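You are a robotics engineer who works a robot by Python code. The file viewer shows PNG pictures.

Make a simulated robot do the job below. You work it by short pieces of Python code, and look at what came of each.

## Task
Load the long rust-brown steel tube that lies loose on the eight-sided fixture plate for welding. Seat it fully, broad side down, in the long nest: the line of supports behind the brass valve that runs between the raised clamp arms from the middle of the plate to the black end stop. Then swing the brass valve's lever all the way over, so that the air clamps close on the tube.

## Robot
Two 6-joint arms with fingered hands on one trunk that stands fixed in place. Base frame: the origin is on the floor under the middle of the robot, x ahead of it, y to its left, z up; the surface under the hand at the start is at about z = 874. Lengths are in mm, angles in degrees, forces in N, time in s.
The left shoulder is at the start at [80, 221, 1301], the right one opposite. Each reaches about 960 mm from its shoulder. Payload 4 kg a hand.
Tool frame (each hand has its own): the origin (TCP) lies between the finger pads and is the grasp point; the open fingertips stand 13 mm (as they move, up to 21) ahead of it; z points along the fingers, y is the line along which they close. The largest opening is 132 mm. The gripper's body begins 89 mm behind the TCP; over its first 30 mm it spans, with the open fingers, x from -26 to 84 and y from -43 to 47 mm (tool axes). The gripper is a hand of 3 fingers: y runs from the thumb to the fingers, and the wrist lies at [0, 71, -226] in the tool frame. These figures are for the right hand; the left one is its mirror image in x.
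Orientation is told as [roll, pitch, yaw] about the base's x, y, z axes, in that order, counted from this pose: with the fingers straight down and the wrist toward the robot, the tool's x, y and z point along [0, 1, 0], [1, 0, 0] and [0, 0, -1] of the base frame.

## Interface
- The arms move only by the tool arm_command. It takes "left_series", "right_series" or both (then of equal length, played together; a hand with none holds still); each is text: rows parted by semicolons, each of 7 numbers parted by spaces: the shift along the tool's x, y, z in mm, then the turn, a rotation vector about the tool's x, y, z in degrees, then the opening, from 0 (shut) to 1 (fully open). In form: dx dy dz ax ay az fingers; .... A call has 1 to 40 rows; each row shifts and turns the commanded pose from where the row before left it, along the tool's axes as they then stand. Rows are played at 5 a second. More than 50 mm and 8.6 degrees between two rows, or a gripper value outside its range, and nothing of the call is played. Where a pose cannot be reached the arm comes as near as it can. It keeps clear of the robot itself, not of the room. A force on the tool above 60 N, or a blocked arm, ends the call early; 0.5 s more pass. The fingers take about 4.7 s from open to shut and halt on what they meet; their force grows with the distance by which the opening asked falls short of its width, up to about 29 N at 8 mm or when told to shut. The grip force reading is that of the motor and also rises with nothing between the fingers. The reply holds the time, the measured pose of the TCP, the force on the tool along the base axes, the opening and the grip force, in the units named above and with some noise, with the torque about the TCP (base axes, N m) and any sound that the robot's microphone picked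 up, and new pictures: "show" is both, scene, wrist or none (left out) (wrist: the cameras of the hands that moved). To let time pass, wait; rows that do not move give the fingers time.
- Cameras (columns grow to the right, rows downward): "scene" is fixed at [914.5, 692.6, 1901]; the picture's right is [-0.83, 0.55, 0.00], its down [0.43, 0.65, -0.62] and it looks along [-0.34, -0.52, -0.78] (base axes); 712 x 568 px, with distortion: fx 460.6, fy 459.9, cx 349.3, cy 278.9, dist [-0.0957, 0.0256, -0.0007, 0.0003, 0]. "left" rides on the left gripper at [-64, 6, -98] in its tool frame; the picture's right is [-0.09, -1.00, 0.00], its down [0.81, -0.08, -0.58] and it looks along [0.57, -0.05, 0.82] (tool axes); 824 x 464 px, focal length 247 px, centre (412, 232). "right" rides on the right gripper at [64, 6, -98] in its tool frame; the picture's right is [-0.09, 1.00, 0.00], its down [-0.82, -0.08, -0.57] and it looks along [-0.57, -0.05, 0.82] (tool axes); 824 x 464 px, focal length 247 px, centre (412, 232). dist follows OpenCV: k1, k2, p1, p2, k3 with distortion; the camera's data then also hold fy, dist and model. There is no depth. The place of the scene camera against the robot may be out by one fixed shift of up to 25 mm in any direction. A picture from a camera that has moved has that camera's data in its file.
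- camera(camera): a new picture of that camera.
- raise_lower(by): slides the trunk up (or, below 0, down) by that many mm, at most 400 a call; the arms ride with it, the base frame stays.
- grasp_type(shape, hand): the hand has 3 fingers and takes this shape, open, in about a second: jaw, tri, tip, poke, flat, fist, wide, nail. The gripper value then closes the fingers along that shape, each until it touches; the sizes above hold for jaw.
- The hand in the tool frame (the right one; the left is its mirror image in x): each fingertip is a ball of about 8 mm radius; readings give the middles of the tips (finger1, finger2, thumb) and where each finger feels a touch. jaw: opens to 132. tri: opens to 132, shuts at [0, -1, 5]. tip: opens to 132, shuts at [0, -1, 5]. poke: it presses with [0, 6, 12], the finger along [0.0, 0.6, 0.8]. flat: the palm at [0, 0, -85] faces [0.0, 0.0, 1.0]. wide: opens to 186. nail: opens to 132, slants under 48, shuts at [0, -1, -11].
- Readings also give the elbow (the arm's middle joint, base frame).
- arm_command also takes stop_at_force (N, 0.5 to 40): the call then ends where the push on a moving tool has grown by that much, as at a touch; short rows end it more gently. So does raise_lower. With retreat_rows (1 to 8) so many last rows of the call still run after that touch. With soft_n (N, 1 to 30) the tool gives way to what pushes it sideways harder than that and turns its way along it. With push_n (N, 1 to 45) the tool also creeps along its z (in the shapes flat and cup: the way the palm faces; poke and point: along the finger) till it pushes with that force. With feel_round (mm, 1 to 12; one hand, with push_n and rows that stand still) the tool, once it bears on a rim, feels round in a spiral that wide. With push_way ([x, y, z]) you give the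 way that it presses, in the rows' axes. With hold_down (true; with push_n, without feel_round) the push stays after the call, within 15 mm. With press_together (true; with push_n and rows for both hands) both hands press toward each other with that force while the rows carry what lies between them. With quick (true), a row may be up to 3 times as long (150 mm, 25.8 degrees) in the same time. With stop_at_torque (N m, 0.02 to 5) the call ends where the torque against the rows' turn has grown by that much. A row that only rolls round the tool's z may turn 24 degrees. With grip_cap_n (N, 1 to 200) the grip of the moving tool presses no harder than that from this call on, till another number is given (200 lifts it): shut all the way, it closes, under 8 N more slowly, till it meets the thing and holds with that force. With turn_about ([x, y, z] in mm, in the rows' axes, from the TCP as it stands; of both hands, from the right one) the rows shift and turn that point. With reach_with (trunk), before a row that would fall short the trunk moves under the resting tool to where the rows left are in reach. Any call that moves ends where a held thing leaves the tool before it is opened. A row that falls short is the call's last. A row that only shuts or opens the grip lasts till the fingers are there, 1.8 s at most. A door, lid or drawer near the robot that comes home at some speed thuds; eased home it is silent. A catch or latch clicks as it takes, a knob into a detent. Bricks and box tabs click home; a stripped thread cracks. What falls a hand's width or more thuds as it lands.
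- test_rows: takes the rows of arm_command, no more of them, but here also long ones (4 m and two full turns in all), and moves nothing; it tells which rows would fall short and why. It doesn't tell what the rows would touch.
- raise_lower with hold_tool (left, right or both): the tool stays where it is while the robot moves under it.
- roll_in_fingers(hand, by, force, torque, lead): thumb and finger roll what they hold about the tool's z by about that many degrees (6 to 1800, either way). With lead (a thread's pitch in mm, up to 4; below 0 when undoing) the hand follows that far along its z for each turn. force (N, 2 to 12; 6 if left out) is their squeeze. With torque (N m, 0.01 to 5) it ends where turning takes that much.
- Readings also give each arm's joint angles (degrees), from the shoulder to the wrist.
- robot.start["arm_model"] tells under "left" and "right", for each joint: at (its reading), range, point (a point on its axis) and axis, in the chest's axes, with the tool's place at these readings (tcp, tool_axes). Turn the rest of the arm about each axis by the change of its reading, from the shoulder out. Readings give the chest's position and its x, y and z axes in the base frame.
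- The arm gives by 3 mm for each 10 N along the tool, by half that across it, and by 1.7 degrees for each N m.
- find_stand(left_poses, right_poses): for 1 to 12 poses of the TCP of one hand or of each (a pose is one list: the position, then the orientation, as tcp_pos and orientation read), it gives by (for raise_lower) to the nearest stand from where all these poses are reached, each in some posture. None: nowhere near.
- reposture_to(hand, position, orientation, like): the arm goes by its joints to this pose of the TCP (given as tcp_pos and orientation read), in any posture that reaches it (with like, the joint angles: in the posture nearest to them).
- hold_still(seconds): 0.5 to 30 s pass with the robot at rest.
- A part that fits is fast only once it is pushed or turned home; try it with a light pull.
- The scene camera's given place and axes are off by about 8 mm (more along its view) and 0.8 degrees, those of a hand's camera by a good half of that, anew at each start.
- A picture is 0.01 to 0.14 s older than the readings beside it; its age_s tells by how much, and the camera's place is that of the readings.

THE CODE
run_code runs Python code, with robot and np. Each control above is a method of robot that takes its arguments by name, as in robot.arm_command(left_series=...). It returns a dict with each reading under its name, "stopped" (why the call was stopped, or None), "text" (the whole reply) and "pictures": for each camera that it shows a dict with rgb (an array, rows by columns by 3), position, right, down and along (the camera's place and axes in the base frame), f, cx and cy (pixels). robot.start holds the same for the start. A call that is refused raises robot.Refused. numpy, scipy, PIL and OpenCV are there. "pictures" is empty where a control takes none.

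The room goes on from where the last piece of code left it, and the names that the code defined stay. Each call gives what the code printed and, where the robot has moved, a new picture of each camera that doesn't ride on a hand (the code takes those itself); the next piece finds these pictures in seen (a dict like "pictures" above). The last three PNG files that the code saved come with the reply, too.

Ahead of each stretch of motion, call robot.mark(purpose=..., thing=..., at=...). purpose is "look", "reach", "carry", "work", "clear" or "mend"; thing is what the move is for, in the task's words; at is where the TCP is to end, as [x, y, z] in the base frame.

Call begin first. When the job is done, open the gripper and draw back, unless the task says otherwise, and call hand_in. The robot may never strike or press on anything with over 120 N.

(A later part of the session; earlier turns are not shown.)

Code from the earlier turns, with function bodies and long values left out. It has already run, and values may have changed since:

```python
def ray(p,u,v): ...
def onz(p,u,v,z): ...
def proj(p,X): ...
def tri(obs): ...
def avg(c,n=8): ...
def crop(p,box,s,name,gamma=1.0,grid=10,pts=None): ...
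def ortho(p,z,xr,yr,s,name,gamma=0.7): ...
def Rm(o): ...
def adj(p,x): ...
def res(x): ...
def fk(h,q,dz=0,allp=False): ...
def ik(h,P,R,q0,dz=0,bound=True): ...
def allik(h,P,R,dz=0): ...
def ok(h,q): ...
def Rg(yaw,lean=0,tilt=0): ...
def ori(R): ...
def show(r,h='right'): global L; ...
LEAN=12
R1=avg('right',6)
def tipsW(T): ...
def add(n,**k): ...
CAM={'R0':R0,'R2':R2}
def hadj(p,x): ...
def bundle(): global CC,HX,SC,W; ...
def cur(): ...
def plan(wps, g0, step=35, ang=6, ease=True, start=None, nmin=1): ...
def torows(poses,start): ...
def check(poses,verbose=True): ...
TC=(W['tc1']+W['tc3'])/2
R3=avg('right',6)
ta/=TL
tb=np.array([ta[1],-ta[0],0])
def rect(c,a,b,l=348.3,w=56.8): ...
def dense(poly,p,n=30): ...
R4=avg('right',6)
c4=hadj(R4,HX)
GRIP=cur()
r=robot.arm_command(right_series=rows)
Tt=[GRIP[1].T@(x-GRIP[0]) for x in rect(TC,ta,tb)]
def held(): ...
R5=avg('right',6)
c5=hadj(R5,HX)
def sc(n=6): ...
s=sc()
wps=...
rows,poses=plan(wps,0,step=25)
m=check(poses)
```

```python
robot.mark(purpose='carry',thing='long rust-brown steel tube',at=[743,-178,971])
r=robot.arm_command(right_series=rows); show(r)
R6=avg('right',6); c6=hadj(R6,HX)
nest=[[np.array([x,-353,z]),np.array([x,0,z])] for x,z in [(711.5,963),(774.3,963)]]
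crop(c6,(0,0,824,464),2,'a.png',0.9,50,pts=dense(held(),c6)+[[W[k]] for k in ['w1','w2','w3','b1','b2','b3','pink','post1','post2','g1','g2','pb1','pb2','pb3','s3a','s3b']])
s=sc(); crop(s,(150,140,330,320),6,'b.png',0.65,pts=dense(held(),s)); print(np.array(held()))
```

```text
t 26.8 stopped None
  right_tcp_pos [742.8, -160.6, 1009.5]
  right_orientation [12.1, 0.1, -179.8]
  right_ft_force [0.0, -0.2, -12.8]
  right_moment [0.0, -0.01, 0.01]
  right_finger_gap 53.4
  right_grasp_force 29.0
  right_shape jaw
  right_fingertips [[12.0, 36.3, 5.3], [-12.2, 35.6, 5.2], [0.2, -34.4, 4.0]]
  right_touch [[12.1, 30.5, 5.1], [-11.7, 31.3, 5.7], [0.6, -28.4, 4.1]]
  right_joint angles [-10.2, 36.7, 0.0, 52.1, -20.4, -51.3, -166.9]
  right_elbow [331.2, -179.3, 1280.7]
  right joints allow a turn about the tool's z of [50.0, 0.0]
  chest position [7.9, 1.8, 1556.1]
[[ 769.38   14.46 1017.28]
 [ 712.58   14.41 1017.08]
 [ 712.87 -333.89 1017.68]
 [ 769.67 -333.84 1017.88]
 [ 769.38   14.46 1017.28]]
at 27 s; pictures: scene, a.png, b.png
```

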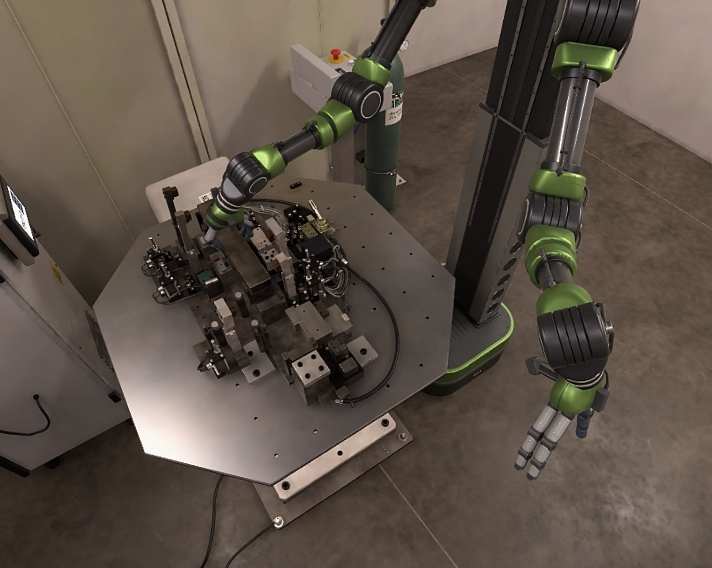

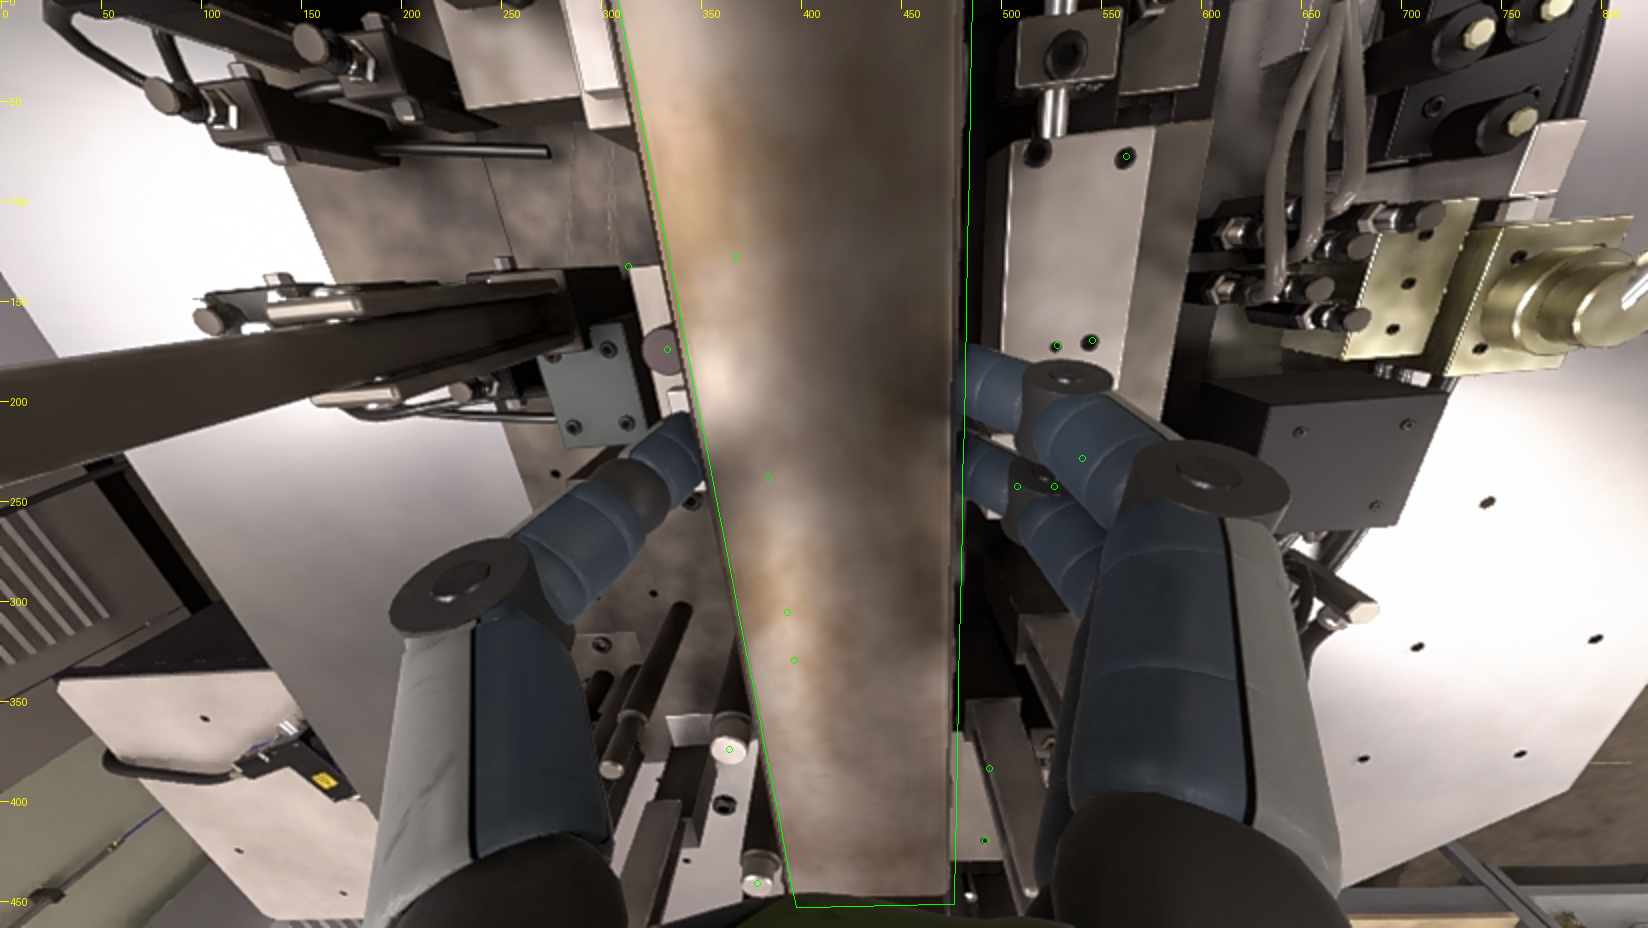

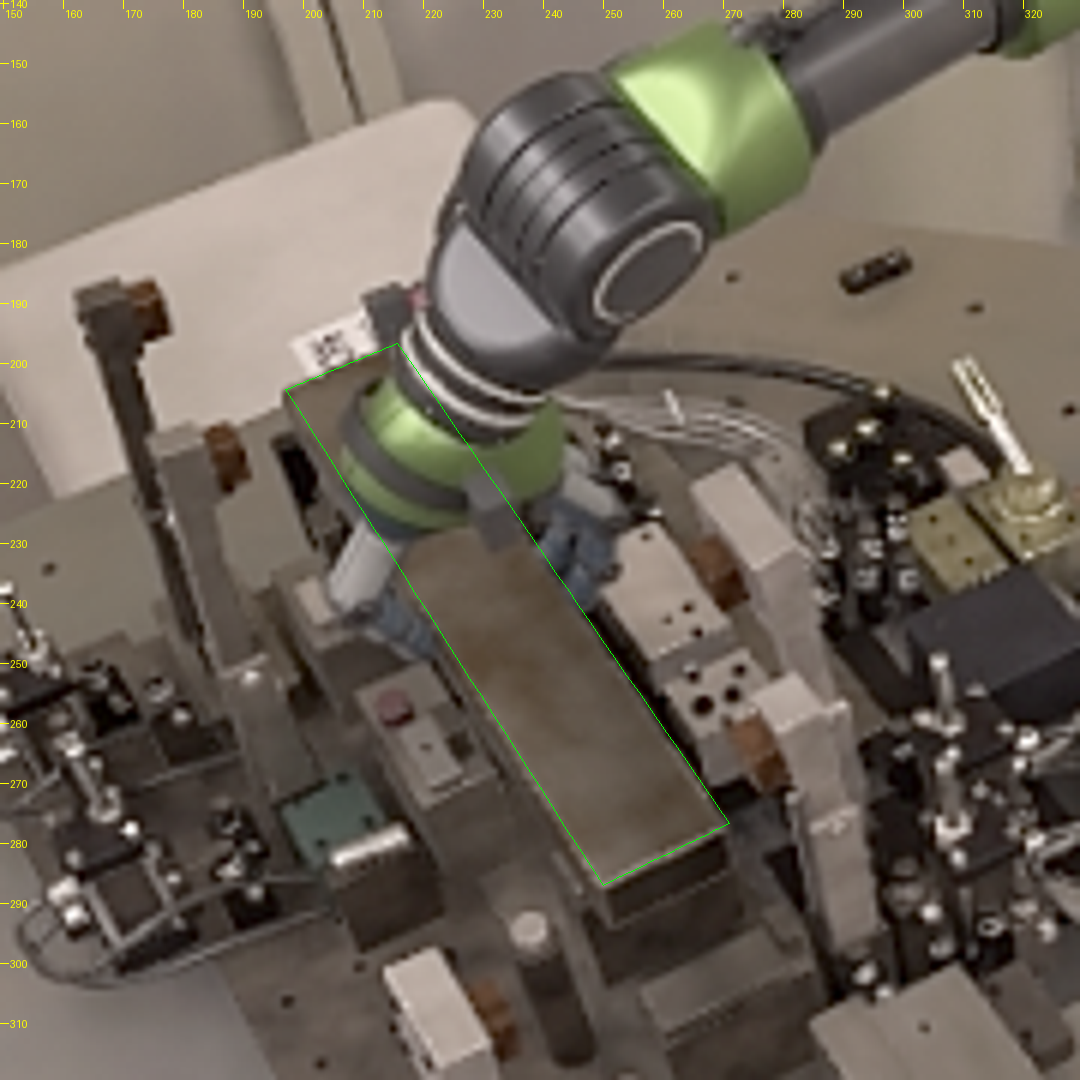

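```python
p,R=cur()
rows,poses=plan([((742.8,-170,990),R,0),((742.8,-171,979),R,0),((742.8,-171,966),R,0)],0,step=4)
robot.mark(purpose='carry',thing='long rust-brown steel tube',at=[743,-171,971])
r=robot.arm_command(right_series=rows,stop_at_force=8); show(r)
R7=avg('right',6); c7=hadj(R7,HX)
crop(c7,(0,0,824,464),2,'a.png',0.9,50,pts=dense(held(),c7)+[[W[k]] for k in ['w1','w2','w3','pink','post1','post2','g1','g2','pb2']])
s=sc(); crop(s,(170,180,310,320),8,'b.png',0.65,pts=dense(held(),s)); print(np.array(held()))
```

```text
t 30.1 stopped stopped in row 14 (right hand): the force on the tool changed by as much as was asked; the commanded pose now lies on the row's line, as far along as the tool got
  right_tcp_pos [743.8, -170.8, 976.0]
  right_orientation [12.1, 0.0, -179.7]
  right_ft_force [0.0, 0.2, -9.1]
  right_moment [-0.01, 0.03, -0.01]
  right_finger_gap 53.4
  right_grasp_force 28.9
  right_shape jaw
  right_fingertips [[12.0, 36.3, 5.3], [-12.2, 35.6, 5.2], [0.2, -34.4, 4.0]]
  right_touch [[11.4, 30.6, 4.5], [-11.7, 30.9, 5.1], [-0.6, -29.0, 3.7]]
  right_joint angles [-9.2, 38.4, 0.0, 43.4, -21.9, -44.6, -164.9]
  right_elbow [339.8, -181.1, 1284.9]
  right joints allow a turn about the tool's z of [30.0, 0.0]
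  chest position [6.7, 1.9, 1556.0]
[[ 770.09    4.31  983.73]
 [ 713.29    4.16  983.63]
 [ 714.19 -344.14  984.24]
 [ 770.99 -343.99  984.34]
 [ 770.09    4.31  983.73]]
at 30 s; pictures: scene, a.png, b.png
```

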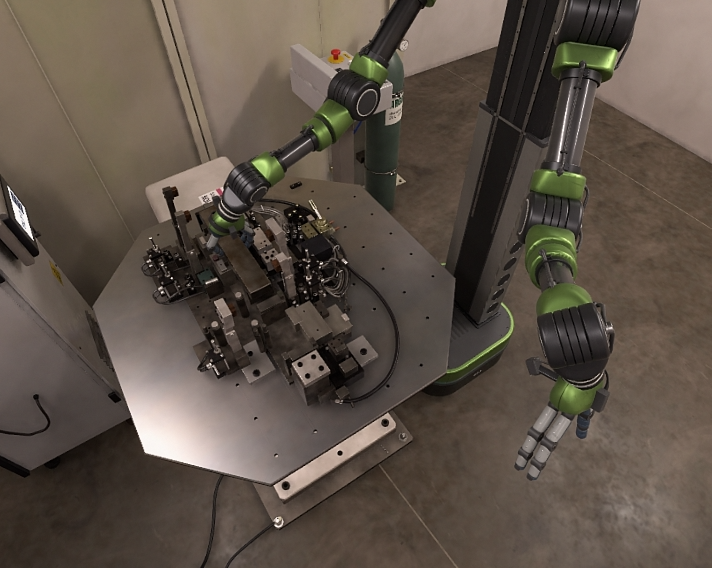

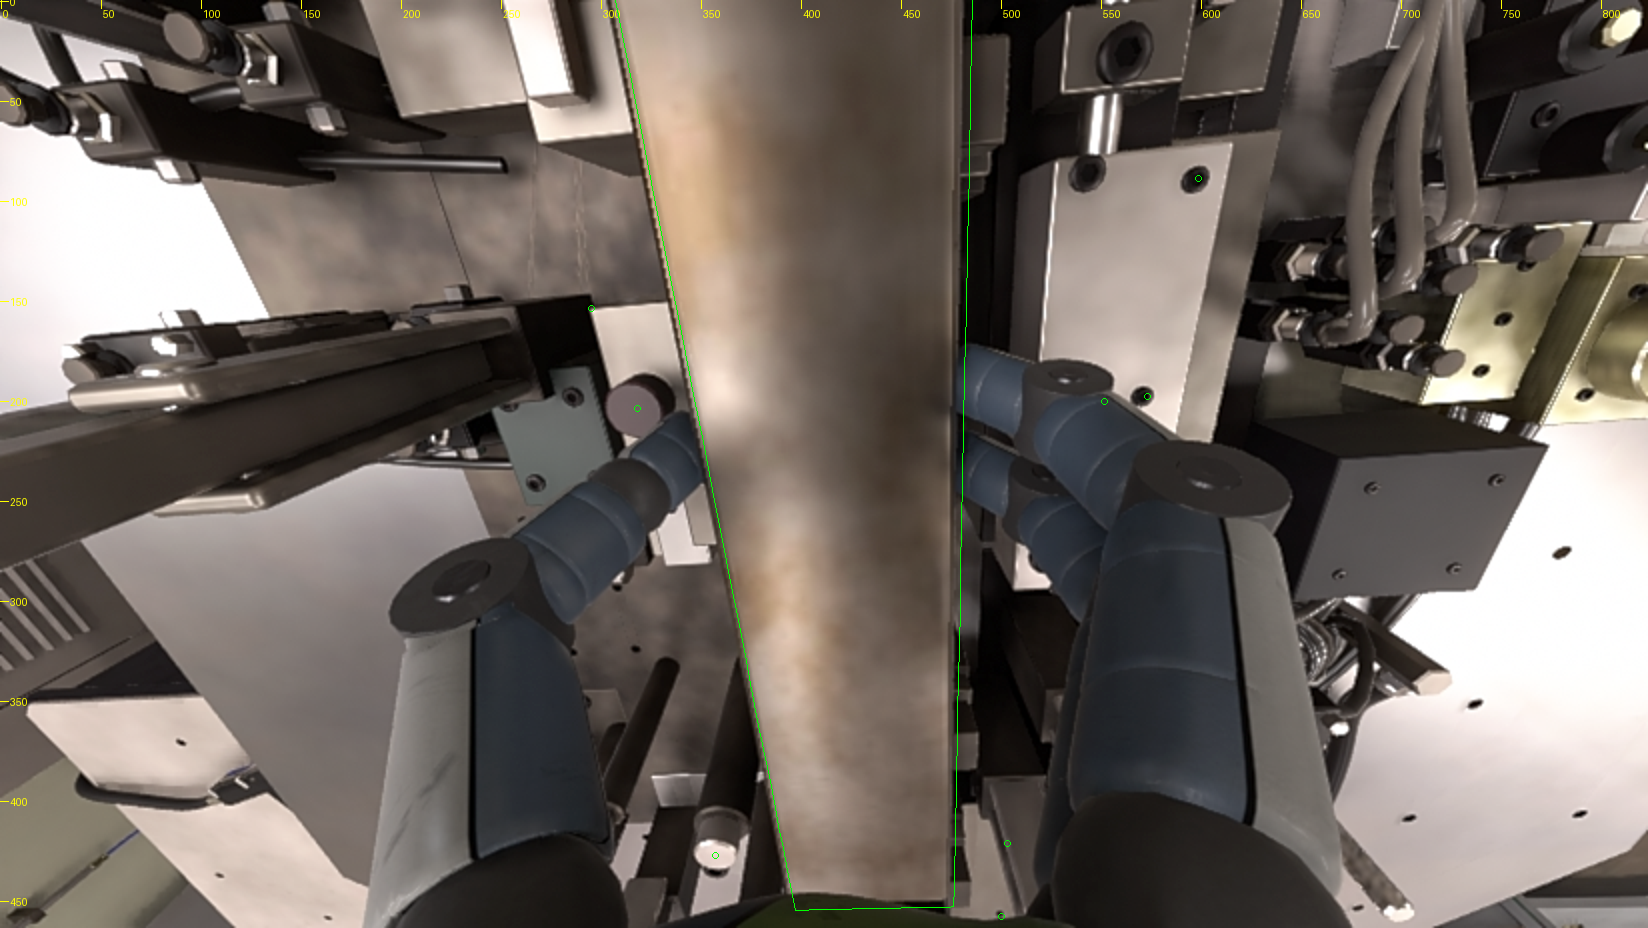

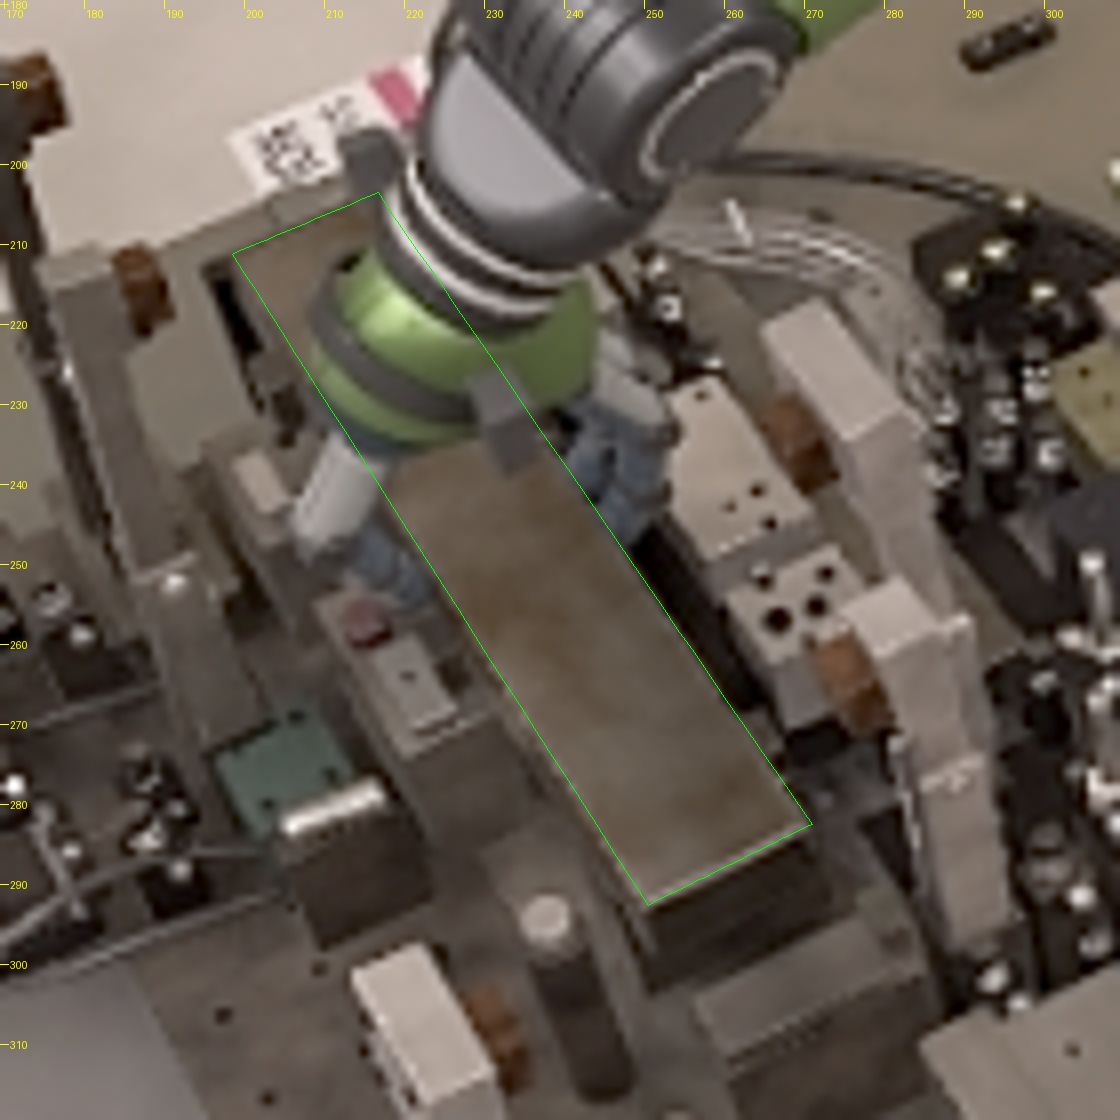

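```python
crop(c7,(440,0,640,220),5,'a.png',0.5,10)
crop(c7,(330,290,540,464),6,'b.png',0.5,10)
s=sc(16); crop(s,(215,250,295,320),14,'c.png',0.5,5)
```

```text
at 30 s; pictures: a.png, b.png, c.png
```

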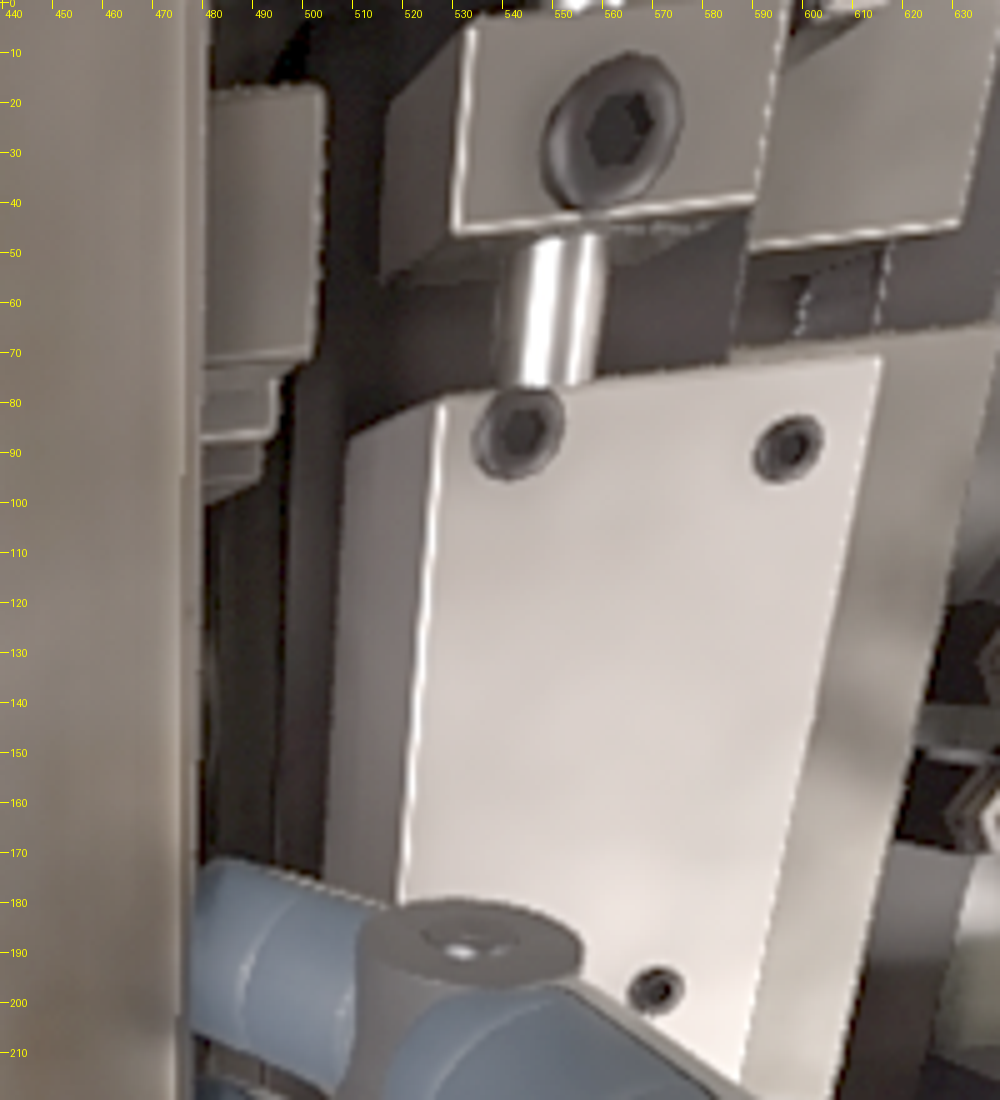

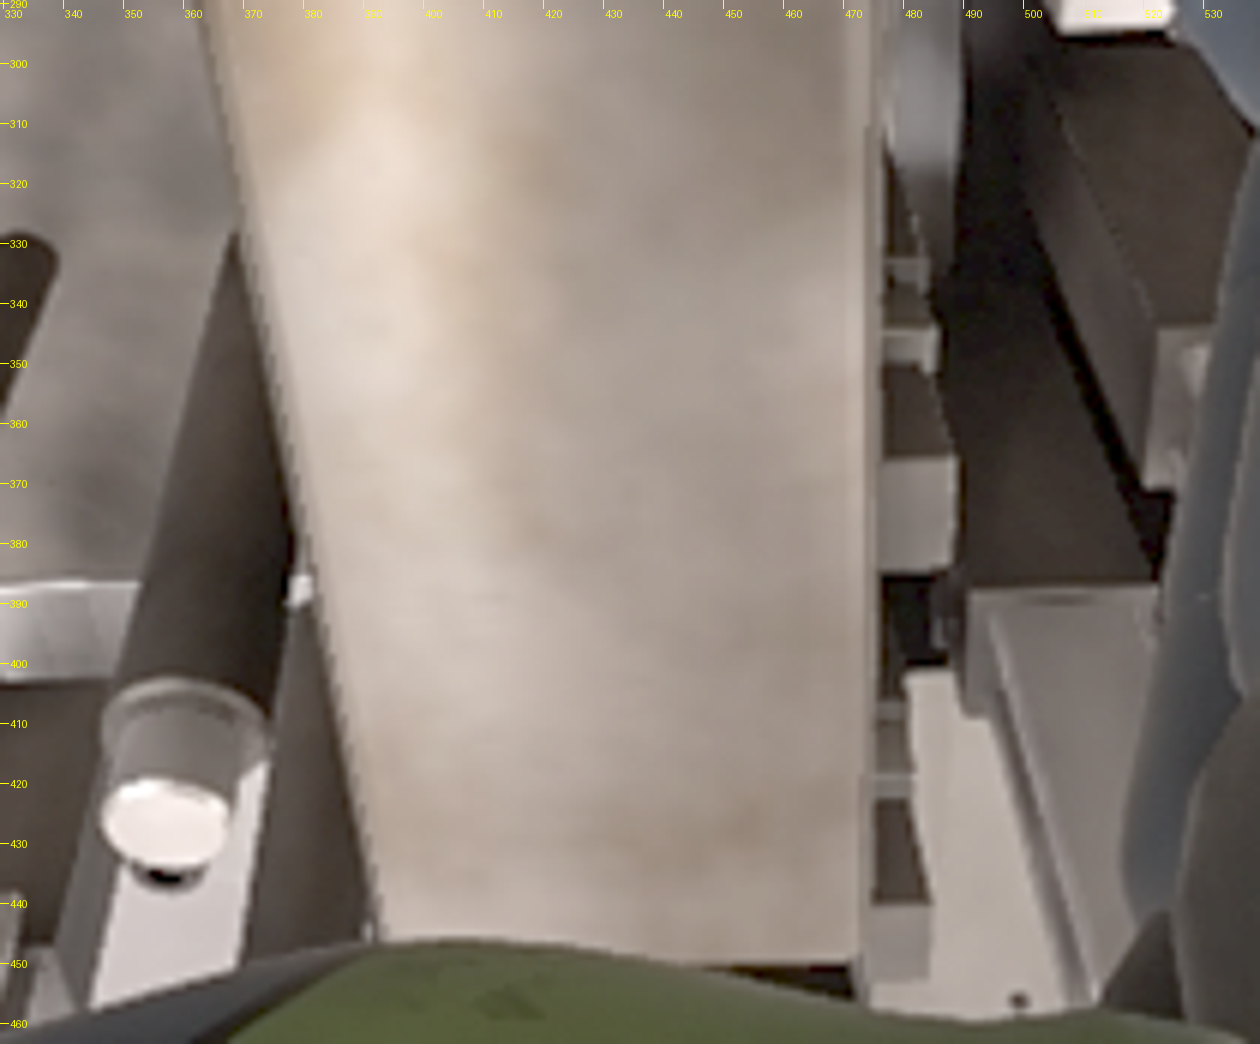

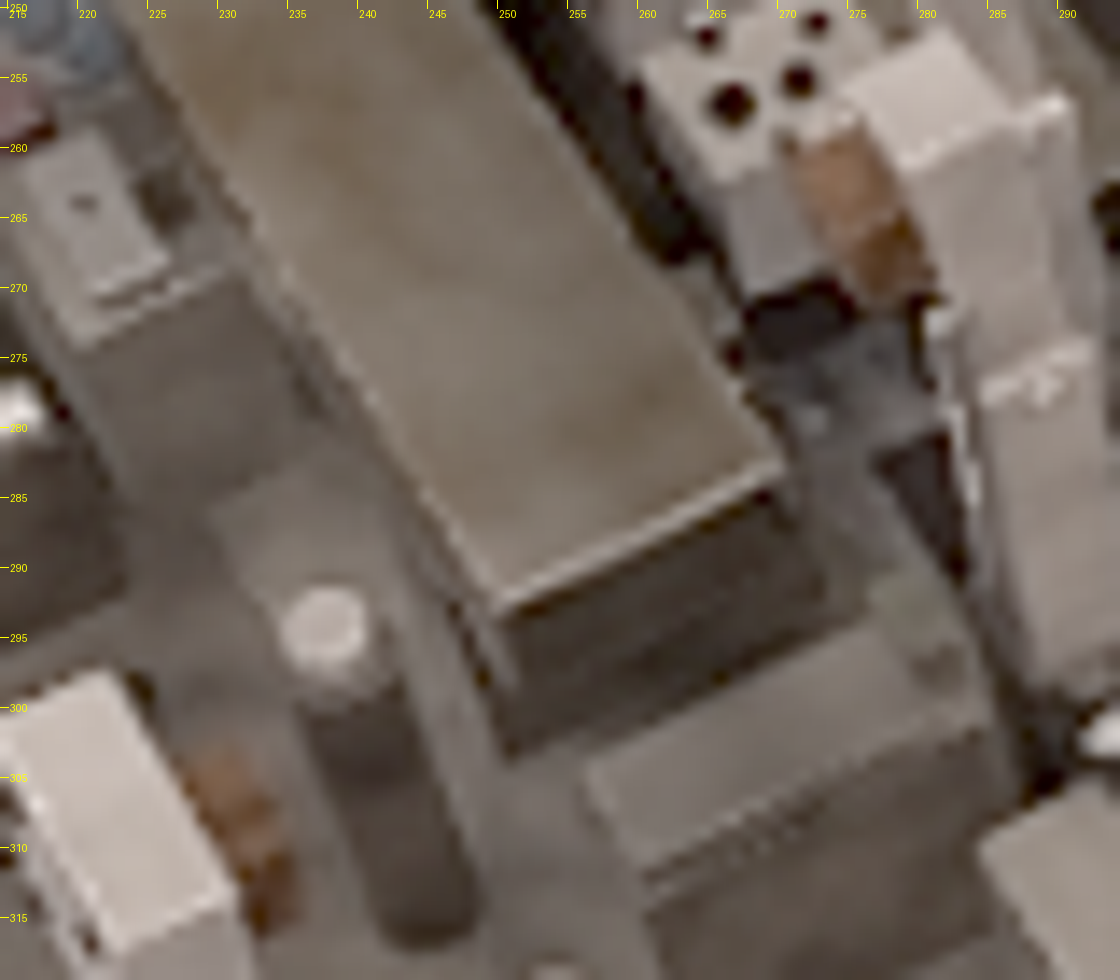

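```python
CAM.update(R3=R3,R4=R4,R6=R6,R7=R7)
add('s2c',R7=(495,86.5),R2=(342.5,198.5)); add('l2a',R7=(502,71),R2=(338,200.8)); add('l2b',R7=(504.5,16.5),R2=(327.8,194.8))
add('s3c',R7=(486,344),R2=(424.3,251)); add('l3a',R7=(489.3,365.3),R2=(425.7,256.8)); add('l3b',R7=(488.3,384.3),R2=(433.3,261.7))
add('w1',R7=(597.2,89.3),R6=(562,78)); add('w2',R7=(570.5,197.5),R6=(545,171)); add('w5',R7=(543.5,86),R2=(352.7,185.7)); add('w3',R6=(527.3,172.8))
add('post1',R7=(357.2,426.8),R6=(364,374)); add('g2',R7=(499.3,456),R6=(491.5,419.5)); add('pink',R7=(315.5,203)); add('pb2',R7=(295.7,154),R6=(313.5,133))
add('h1',R3=(309,36)); add('h4',R3=(302.3,178),R4=(253.8,208.5),R6=(743,250.7),R7=(780.5,275.7)); add('h5',R6=(708,323),R7=(737.3,351.5)); add('h7',R3=(379.5,361.5),R6=(759.7,376.5),R7=(789.5,406.5))
add('vh1',R6=(696,164),R7=(740,185)); add('vs2',R6=(739.5,174),R7=(792,197))
add('vh3',R6=(704,141.3),R7=(751,159),R2=(443.2,113.8)); add('vs3',R6=(759,128),R7=(818,145),R2=(452.3,93.5))
bundle()
for c,uvs in [('R4',[(303,0),(480,0),(394,440),(474,440)]),('R7',[(305.5,0),(480.7,0),(391,440),(475,440)])]:
    for z in ([902,904] if c=='R4' else [980,982,984]):
        q=[onz(CC[c],*uv,z) for uv in uvs]; print(c,z,np.round(q,1).tolist())
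```

```text
[  1.83   9.33 -11.56  -0.15  -1.08   0.47   1.89  -0.29  -0.67  -0.08  -0.55  -0.17] [-0.07 -0.14 -0.03 -0.05  0.03 -0.02  0.01  0.12 -0.25 -0.    0.02  0.01 -0.06 -0.02  0.3   0.03  0.    0.03  0.2  -0.14  0.06 -0.01 -0.02 -0.02 -0.12 -0.15
 -0.34  0.   -0.04  0.05  0.    0.15  0.31 -0.05  0.04 -0.06] 30.3 157
tc1 [ 389.8 -228.7  901.2] [1.  1.1 2.5] 0.7
tc2 [ 335.4 -245.8  899.8] [0.9 1.1 2.7] 0.3
h1 [ 399.4 -150.4  872.5] [0.6 0.6 1.3] 0.2
h2 [ 299.4 -249.9  872.5] [1.  1.  1.3] 0.1
h3 [ 401.8 -249.2  872.6] [1.  1.  1.3] 0.7
m1 [ 424.1 -143.4  890.4] [0.7 0.7 2. ] 0.4
m2 [ 424.1 -175.6  889.6] [0.7 0.7 2. ] 0.5
vh1 [ 513.3 -155.5  905. ] [0.7 0.6 1.4] 0.2
vh2 [ 513.3 -190.9  905.3] [0.7 0.7 1.9] 0.1
vs [ 459.1 -146.7  913.7] [0.7 0.7 1.9] 0.5
vs2 [ 485.8 -146.6  913.2] [0.6 0.6 1.3] 0.3
w1 [ 649.2 -222.6  945.1] [0.7 0.7 1.5] 0.3
w2 [ 653.3 -168.4  945.4] [0.7 0.7 1.4] 0.5
w3 [ 664.7 -167.9  945.2] [0.7 0.7 1.5] 0.1
w4 [ 657.  -152.2  945.4] [0.9 0.9 1.9] 0.1
b1 [ 674.  -113.4  942.3] [0.9 0.9 1.8] 0.1
b2 [ 659.7 -112.2  941.8] [0.9 0.9 1.8] 0.1
b3 [ 650.1 -123.5  941.9] [0.9 0.9 1.9] 0.1
b4 [ 669.8 -132.6  942.1] [0.9 0.9 1.9] 0.2
pink [ 796.2 -180.3  957.8] [0.9 0.8 1.7] 0.5
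post1 [797.6 -16.5 976.8] [0.8 1.1 1.4] 0.4
post2 [800.   80.9 975.3] [1.  1.1 1.6] 0.0
post3 [882.   32.3 976.1] [1.1 1.2 1.6] 0.0
g1 [671.   81.3 919.4] [1.  1.1 1.7] 0.1
g2 [671.1 148.4 919.4] [0.8 1.  1.4] 0.1
h4 [399.7 -50.5 872.4] [0.6 0.6 1.3] 0.2
h5 [399.8  49.6 872.5] [0.7 0.7 1.3] 0.3
h7 [299.9 149.2 872.6] [0.8 0.8 1.3] 0.3
s3a [769.9 -64.9 950.4] [1.1 1.1 1.7] 0.3
s3b [769.5 -40.1 952.5] [1.1 1.1 1.7] 0.3
s2a [ 769.5 -252.6  950.4] [1.2 1.1 2. ] 0.4
s2b [ 770.4 -228.2  950.3] [1.1 1.  1.9] 0.2
s1a [ 768.3 -342.8  952.4] [1.2 1.2 2.1] 0.3
s1b [ 768.4 -317.7  952.9] [1.2 1.2 2.1] 0.4
e1 [ 779.3 -354.7  967.4] [1.2 1.3 2.1] 0.1
e2 [ 683.  -355.7  964.2] [1.1 1.3 2.4] 0.4
B1 [ 670.3  -69.7 1117.6] [0.9 1.  1.4] 0.3
B2 [ 651.1  -68.9 1118.7] [0.9 1.  1.4] 0.0
B3 [ 652.   -13.7 1116.8] [0.8 1.1 1.3] 0.1
B4 [ 671.1  -13.6 1116.5] [0.9 1.1 1.3] 0.1
lever [ 471.3 -227.3  961. ] [0.7 0.8 2.3] 0.1
hole_f [ 783.1 -288.7  944.2] [1.2 1.1 2. ] 0.1
cyl1 [ 685.8 -273.3  954.2] [1.1 1.  2.2] 0.8
cyl2 [ 657.1 -273.9  952.9] [1.  1.  2.2] 0.0
pb1 [ 770.2 -205.6  947.9] [1.1 1.  1.9] 0.1
pb2 [ 805.6 -205.9  947.4] [0.9 0.8 1.8] 0.5
pb3 [ 770.7 -126.4  946.1] [1.1 1.  1.8] 0.4
tc3 [230.8  86.9 900.5] [1.1 1.1 1.9] 0.2
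s2c [ 700.3 -227.7  951.8] [0.7 0.7 1.7] 0.5
l2a [ 701.2 -231.6  964.9] [0.7 0.7 1.6] 0.2
l2b [ 701.5 -249.3  966. ] [0.6 0.8 1.6] 0.3
s3c [700.3 -65.5 952.4] [0.7 1.1 1.5] 0.3
l3a [701.5 -61.9 966.6] [0.7 1.1 1.5] 0.0
l3b [701.8 -45.  967.9] [0.7 1.1 1.5] 0.5
w5 [ 675.2 -226.3  945.5] [0.7 0.7 1.6] 0.2
vh3 [ 513.3 -173.2  904.9] [0.8 0.6 1.4] 0.2
vs3 [ 485.5 -180.4  912.7] [0.8 0.6 1.4] 0.4
R4 902 [[362.7, -141.4, 902.0], [306.6, -153.1, 902.0], [288.5, 90.8, 902.0], [234.2, 75.8, 902.0]]
R4 904 [[361.8, -140.8, 904.0], [306.8, -152.3, 904.0], [289.0, 86.9, 904.0], [235.8, 72.1, 904.0]]
R7 980 [[772.2, -256.1, 980.0], [713.7, -250.2, 980.0], [773.7, -5.5, 980.0], [713.1, -3.7, 980.0]]
R7 982 [[771.5, -255.3, 982.0], [714.1, -249.5, 982.0], [773.1, -9.5, 982.0], [713.6, -7.6, 982.0]]
R7 984 [[770.9, -254.5, 984.0], [714.5, -248.8, 984.0], [772.4, -13.4, 984.0], [714.0, -11.5, 984.0]]
at 30 s; pictures: none, as the robot has not moved
```

```python
p,R=cur()
rows,poses=plan([(p+[-0.5,-16,-0.7],R,0)],0,step=1.6,ease=False)
robot.mark(purpose='carry',thing='long rust-brown steel tube',at=[743,-181,975])
r=robot.arm_command(right_series=rows,stop_at_force=9); show(r); print([l for l in r['text'].split('\n') if 'sound' in l or 'heard' in l])
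R8=avg('right',6); c8=hadj(R8,HX)
crop(c8,(0,0,824,464),2,'a.png',0.9,50,pts=dense(held(),c8)+[[W[k]] for k in ['w1','w2','w3','pink','post1','post2','g1','g2','pb2']])
s=sc(); crop(s,(170,180,310,320),8,'b.png',0.65,pts=dense(held(),s)); print(np.array(held()))
```

```text
t 32.8 stopped stopped in row 11 (right hand): the force on the tool changed by as much as was asked; the commanded pose now lies on the row's line, as far along as the tool got
  right_tcp_pos [743.1, -179.3, 976.3]
  right_orientation [11.8, -0.1, -179.9]
  right_ft_force [1.0, 3.9, -11.3]
  right_moment [0.0, -0.03, 0.01]
  right_finger_gap 53.4
  right_grasp_force 28.9
  right_shape jaw
  right_fingertips [[12.0, 36.3, 5.3], [-12.2, 35.6, 5.2], [0.2, -34.4, 4.0]]
  right_touch [[11.9, 30.7, 5.1], [-11.5, 30.5, 4.9], [0.2, -28.9, 3.5]]
  right_joint angles [-8.4, 37.8, 0.0, 44.6, -20.6, -44.8, -166.2]
  right_elbow [335.6, -183.6, 1281.3]
  right joints allow a turn about the tool's z of [40.0, 0.0]
  chest position [6.9, 2.0, 1556.1]
[]
[[ 770.02   -4.33  984.9 ]
 [ 713.22   -4.28  984.9 ]
 [ 712.9  -352.57  983.68]
 [ 769.7  -352.63  983.68]
 [ 770.02   -4.33  984.9 ]]
at 33 s; pictures: scene, a.png, b.png
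```

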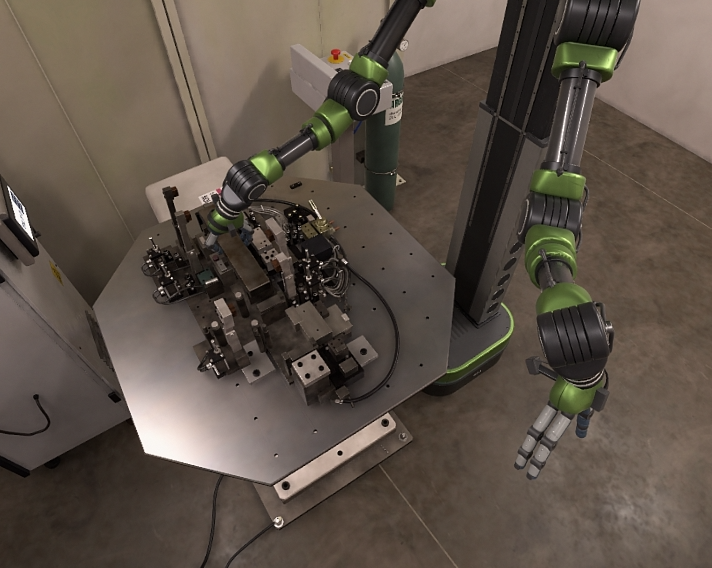

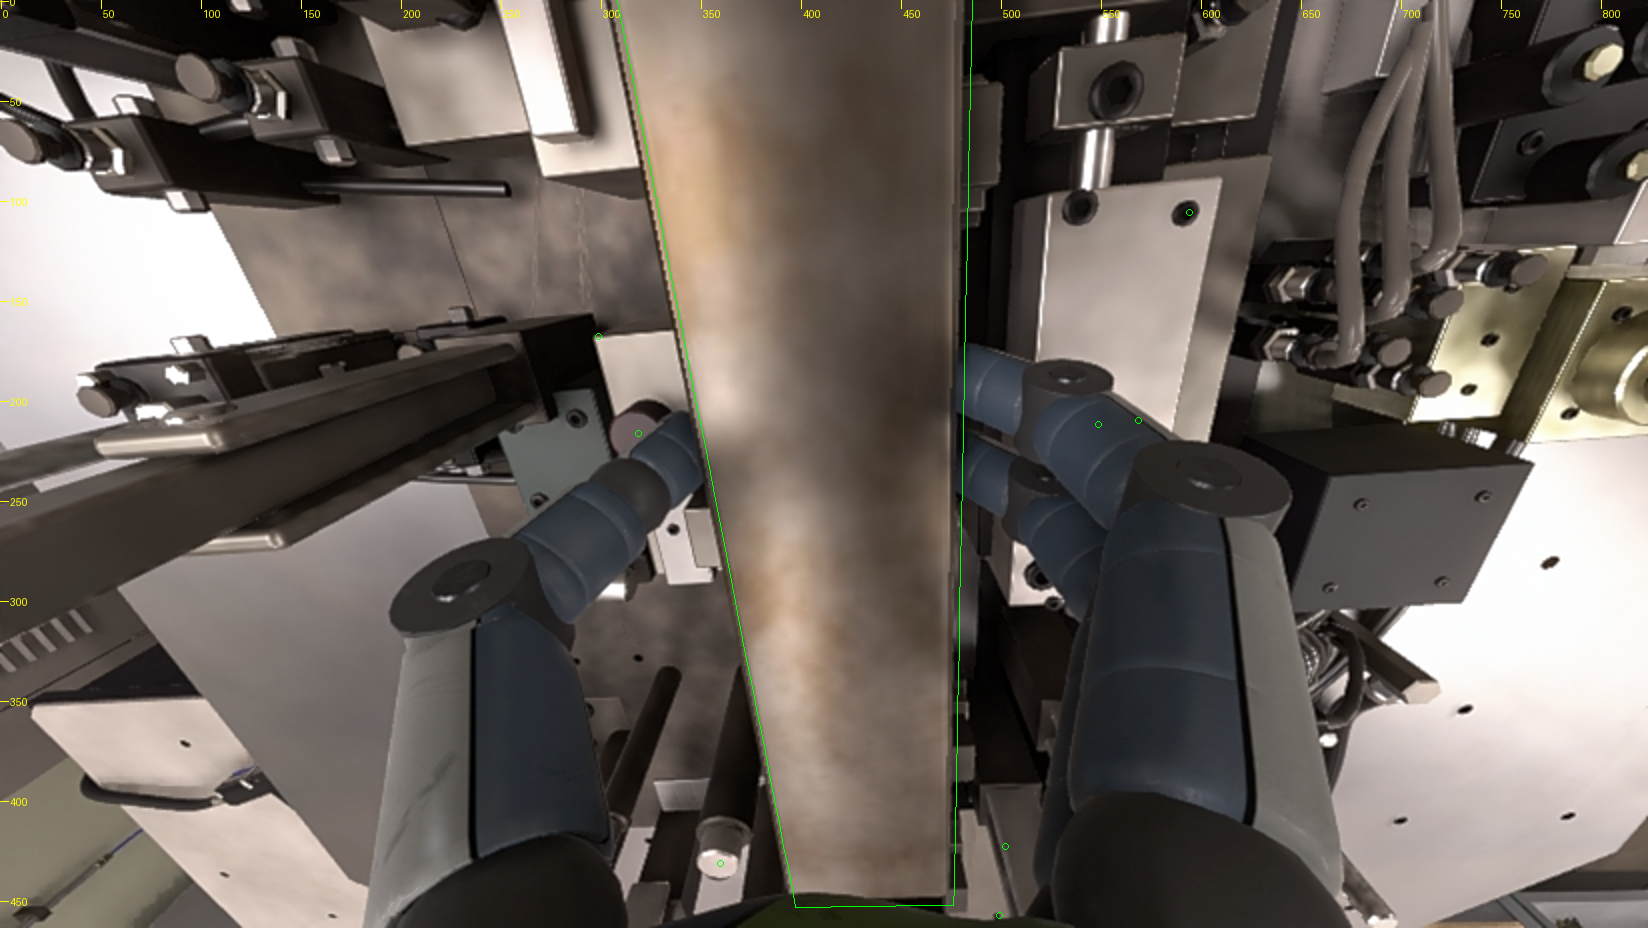

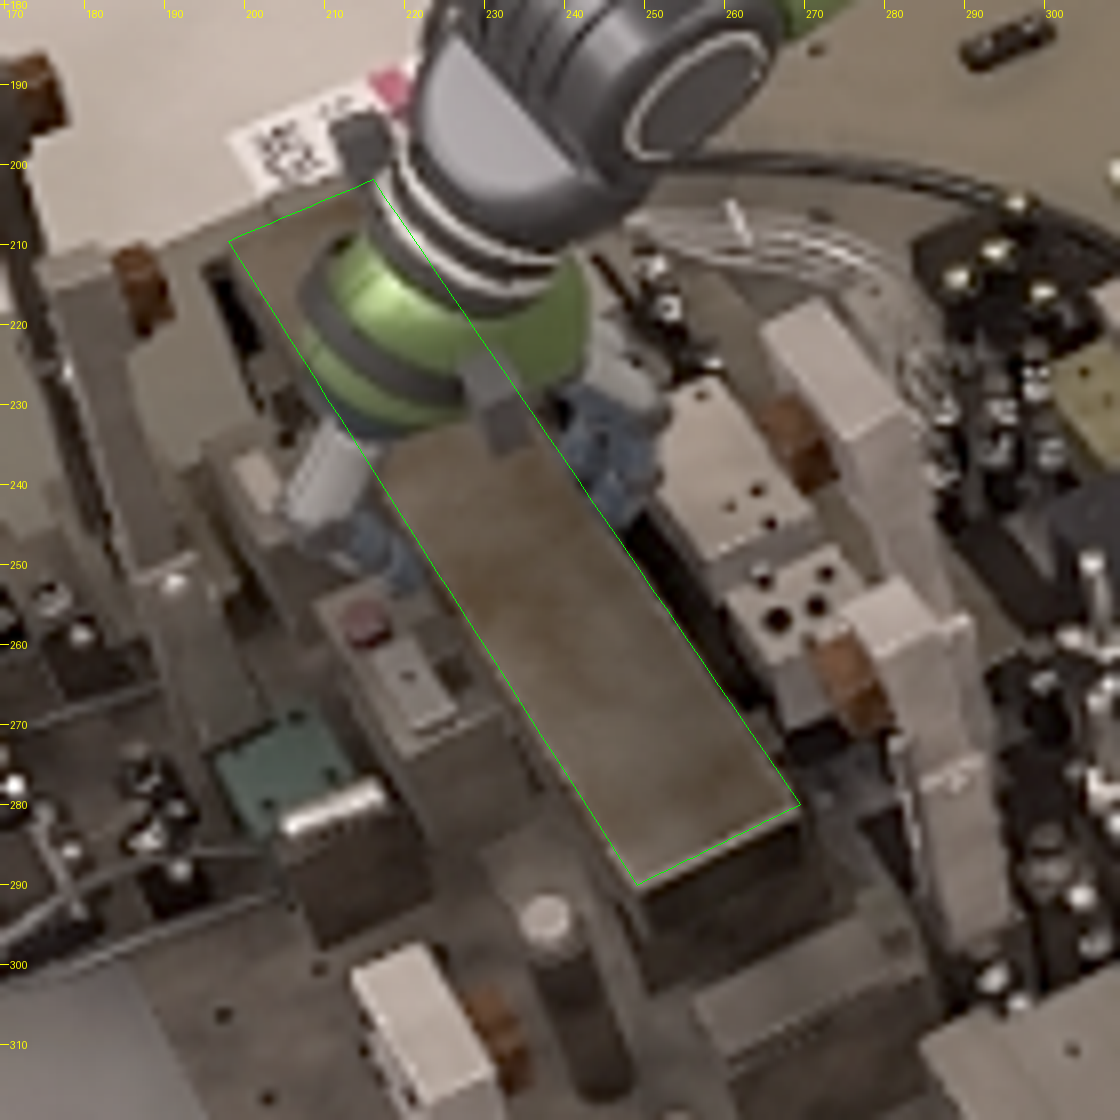

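```python
VC=(W['vs']+W['vs3'])/2; print('axis',VC)
print('hubtop',tri([(CC['R2'],470.3,92),(CC['R0'],534,58)]),'handle start',tri([(CC['R2'],452.5,74),(SC,315,209)]), 'tip',W['lever'])
crop(CC['R6'],(700,80,824,210),8,'a.png',0.9,10)
crop(hadj(R1,HX),(460,30,540,110),12,'b.png',1.0,10)
dz=255
for lean in [12,18]:
  for a in [0,-30,-60,-90,-120,-150,-180]:
    for k in [1,0.5]:
        az=np.radians(-90+a); Pp=VC*[1,1,0]+[48*np.cos(az),48*np.sin(az),962]
        q,e=ik('right',Pp,Rg(180+a*k,lean),[-10,0,0,90,-20,-60,-160-a*k],dz,False); print(lean,a,k,q.round(),ok('right',q),round(e,1),fk('right',q,dz,True)[2][3].round())
```

```text
axis [ 472.31 -163.54  913.19]
hubtop (array([ 471.9, -165. ,  937.2]), [0.2, 0.2]) handle start (array([ 471.6, -197.6,  947. ]), [0.2, 0.2]) tip [ 471.25 -227.26  960.98]
12 0 1 [ -10.   -8.    0.  105.  -18.  -59. -170.] 1.6 0.0 [  63. -224. 1179.]
12 0 0.5 [ -10.   -8.    0.  105.  -18.  -59. -170.] 1.6 0.0 [  63. -224. 1179.]
12 -30 1 [ -16.   -6.    0.  103.  -36.  -76. -136.] 35.5 0.0 [  79. -221. 1179.]
12 -30 0.5 [ -14.   -9.    0.  106.  -29.  -67. -151.] 21.3 0.0 [  59. -226. 1180.]
12 -60 1 [ -18.   -1.    0.   98.  -42.  -97. -111.] 18.5 0.0 [ 109. -211. 1180.]
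12 -60 0.5 [ -19.   -8.    0.  105.  -37.  -78. -133.] 36.9 0.0 [  68. -225. 1179.]
12 -90 1 [ -18.    5.    0.   91.  -38. -115.  -87.] -0.3 0.0 [ 144. -200. 1185.]
12 -90 0.5 [ -23.   -4.    0.  101.  -41.  -90. -119.] 25.0 0.0 [  91. -216. 1179.]
12 -120 1 [ -16.   10.    0.   85.  -26. -129.  -59.] -14.1 0.0 [ 175. -194. 1192.]
12 -120 0.5 [ -25.    2.    0.   95.  -42. -101. -106.] 14.3 0.0 [ 124. -200. 1182.]
12 -150 1 [ -12.   13.    0.   81.   -4. -135.  -25.] -20.0 0.0 [ 196. -197. 1198.]
12 -150 0.5 [ -24.    8.    0.   87.  -40. -109.  -94.] 5.9 0.0 [ 162. -184. 1190.]
12 -180 1 [  -7.   13.    0.   80.   19. -131.   10.] -16.5 0.0 [ 202. -206. 1200.]
12 -180 0.5 [ -22.   14.    0.   79.  -36. -115.  -82.] -0.3 0.0 [ 200. -173. 1202.]
18 0 1 [ -14.   -8.    0.  104.  -26.  -61. -167.] 4.9 0.0 [  67. -224. 1179.]
18 0 0.5 [ -14.   -8.    0.  104.  -26.  -61. -167.] 4.9 0.0 [  67. -224. 1179.]
18 -30 1 [ -18.   -3.    0.   99.  -40.  -80. -137.] 35.1 0.0 [  95. -216. 1179.]
18 -30 0.5 [ -18.   -7.    0.  103.  -35.  -70. -149.] 22.6 0.0 [  70. -224. 1179.]
18 -60 1 [ -19.    2.    0.   93.  -43. -100. -114.] 14.8 0.0 [ 130. -204. 1183.]
18 -60 0.5 [ -22.   -5.    0.  101.  -41.  -82. -134.] 32.8 0.0 [  85. -219. 1179.]
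18 -90 1 [ -17.    8.    0.   86.  -38. -118.  -90.] -2.9 0.0 [ 165. -195. 1190.]
18 -90 0.5 [ -25.   -1.    0.   96.  -43.  -94. -121.] 21.1 0.0 [ 110. -207. 1181.]
18 -120 1 [ -14.   12.    0.   81.  -23. -131.  -62.] -15.6 0.0 [ 193. -194. 1197.]
18 -120 0.5 [ -25.    5.    0.   90.  -43. -104. -109.] 11.0 0.0 [ 145. -190. 1186.]
18 -150 1 [  -9.   14.    0.   78.   -1. -135.  -28.] -20.5 0.0 [ 205. -201. 1201.]
18 -150 0.5 [ -24.   12.    0.   81.  -40. -112.  -97.] 3.2 0.0 [ 183. -175. 1196.]
18 -180 1 [  -4.   13.    0.   80.   22. -131.    7.] -15.9 0.0 [ 201. -212. 1199.]
18 -180 0.5 [ -21.   18.    0.   72.  -35. -117.  -85.] -2.2 0.0 [ 222. -167. 1211.]
at 33 s; pictures: a.png, b.png
```

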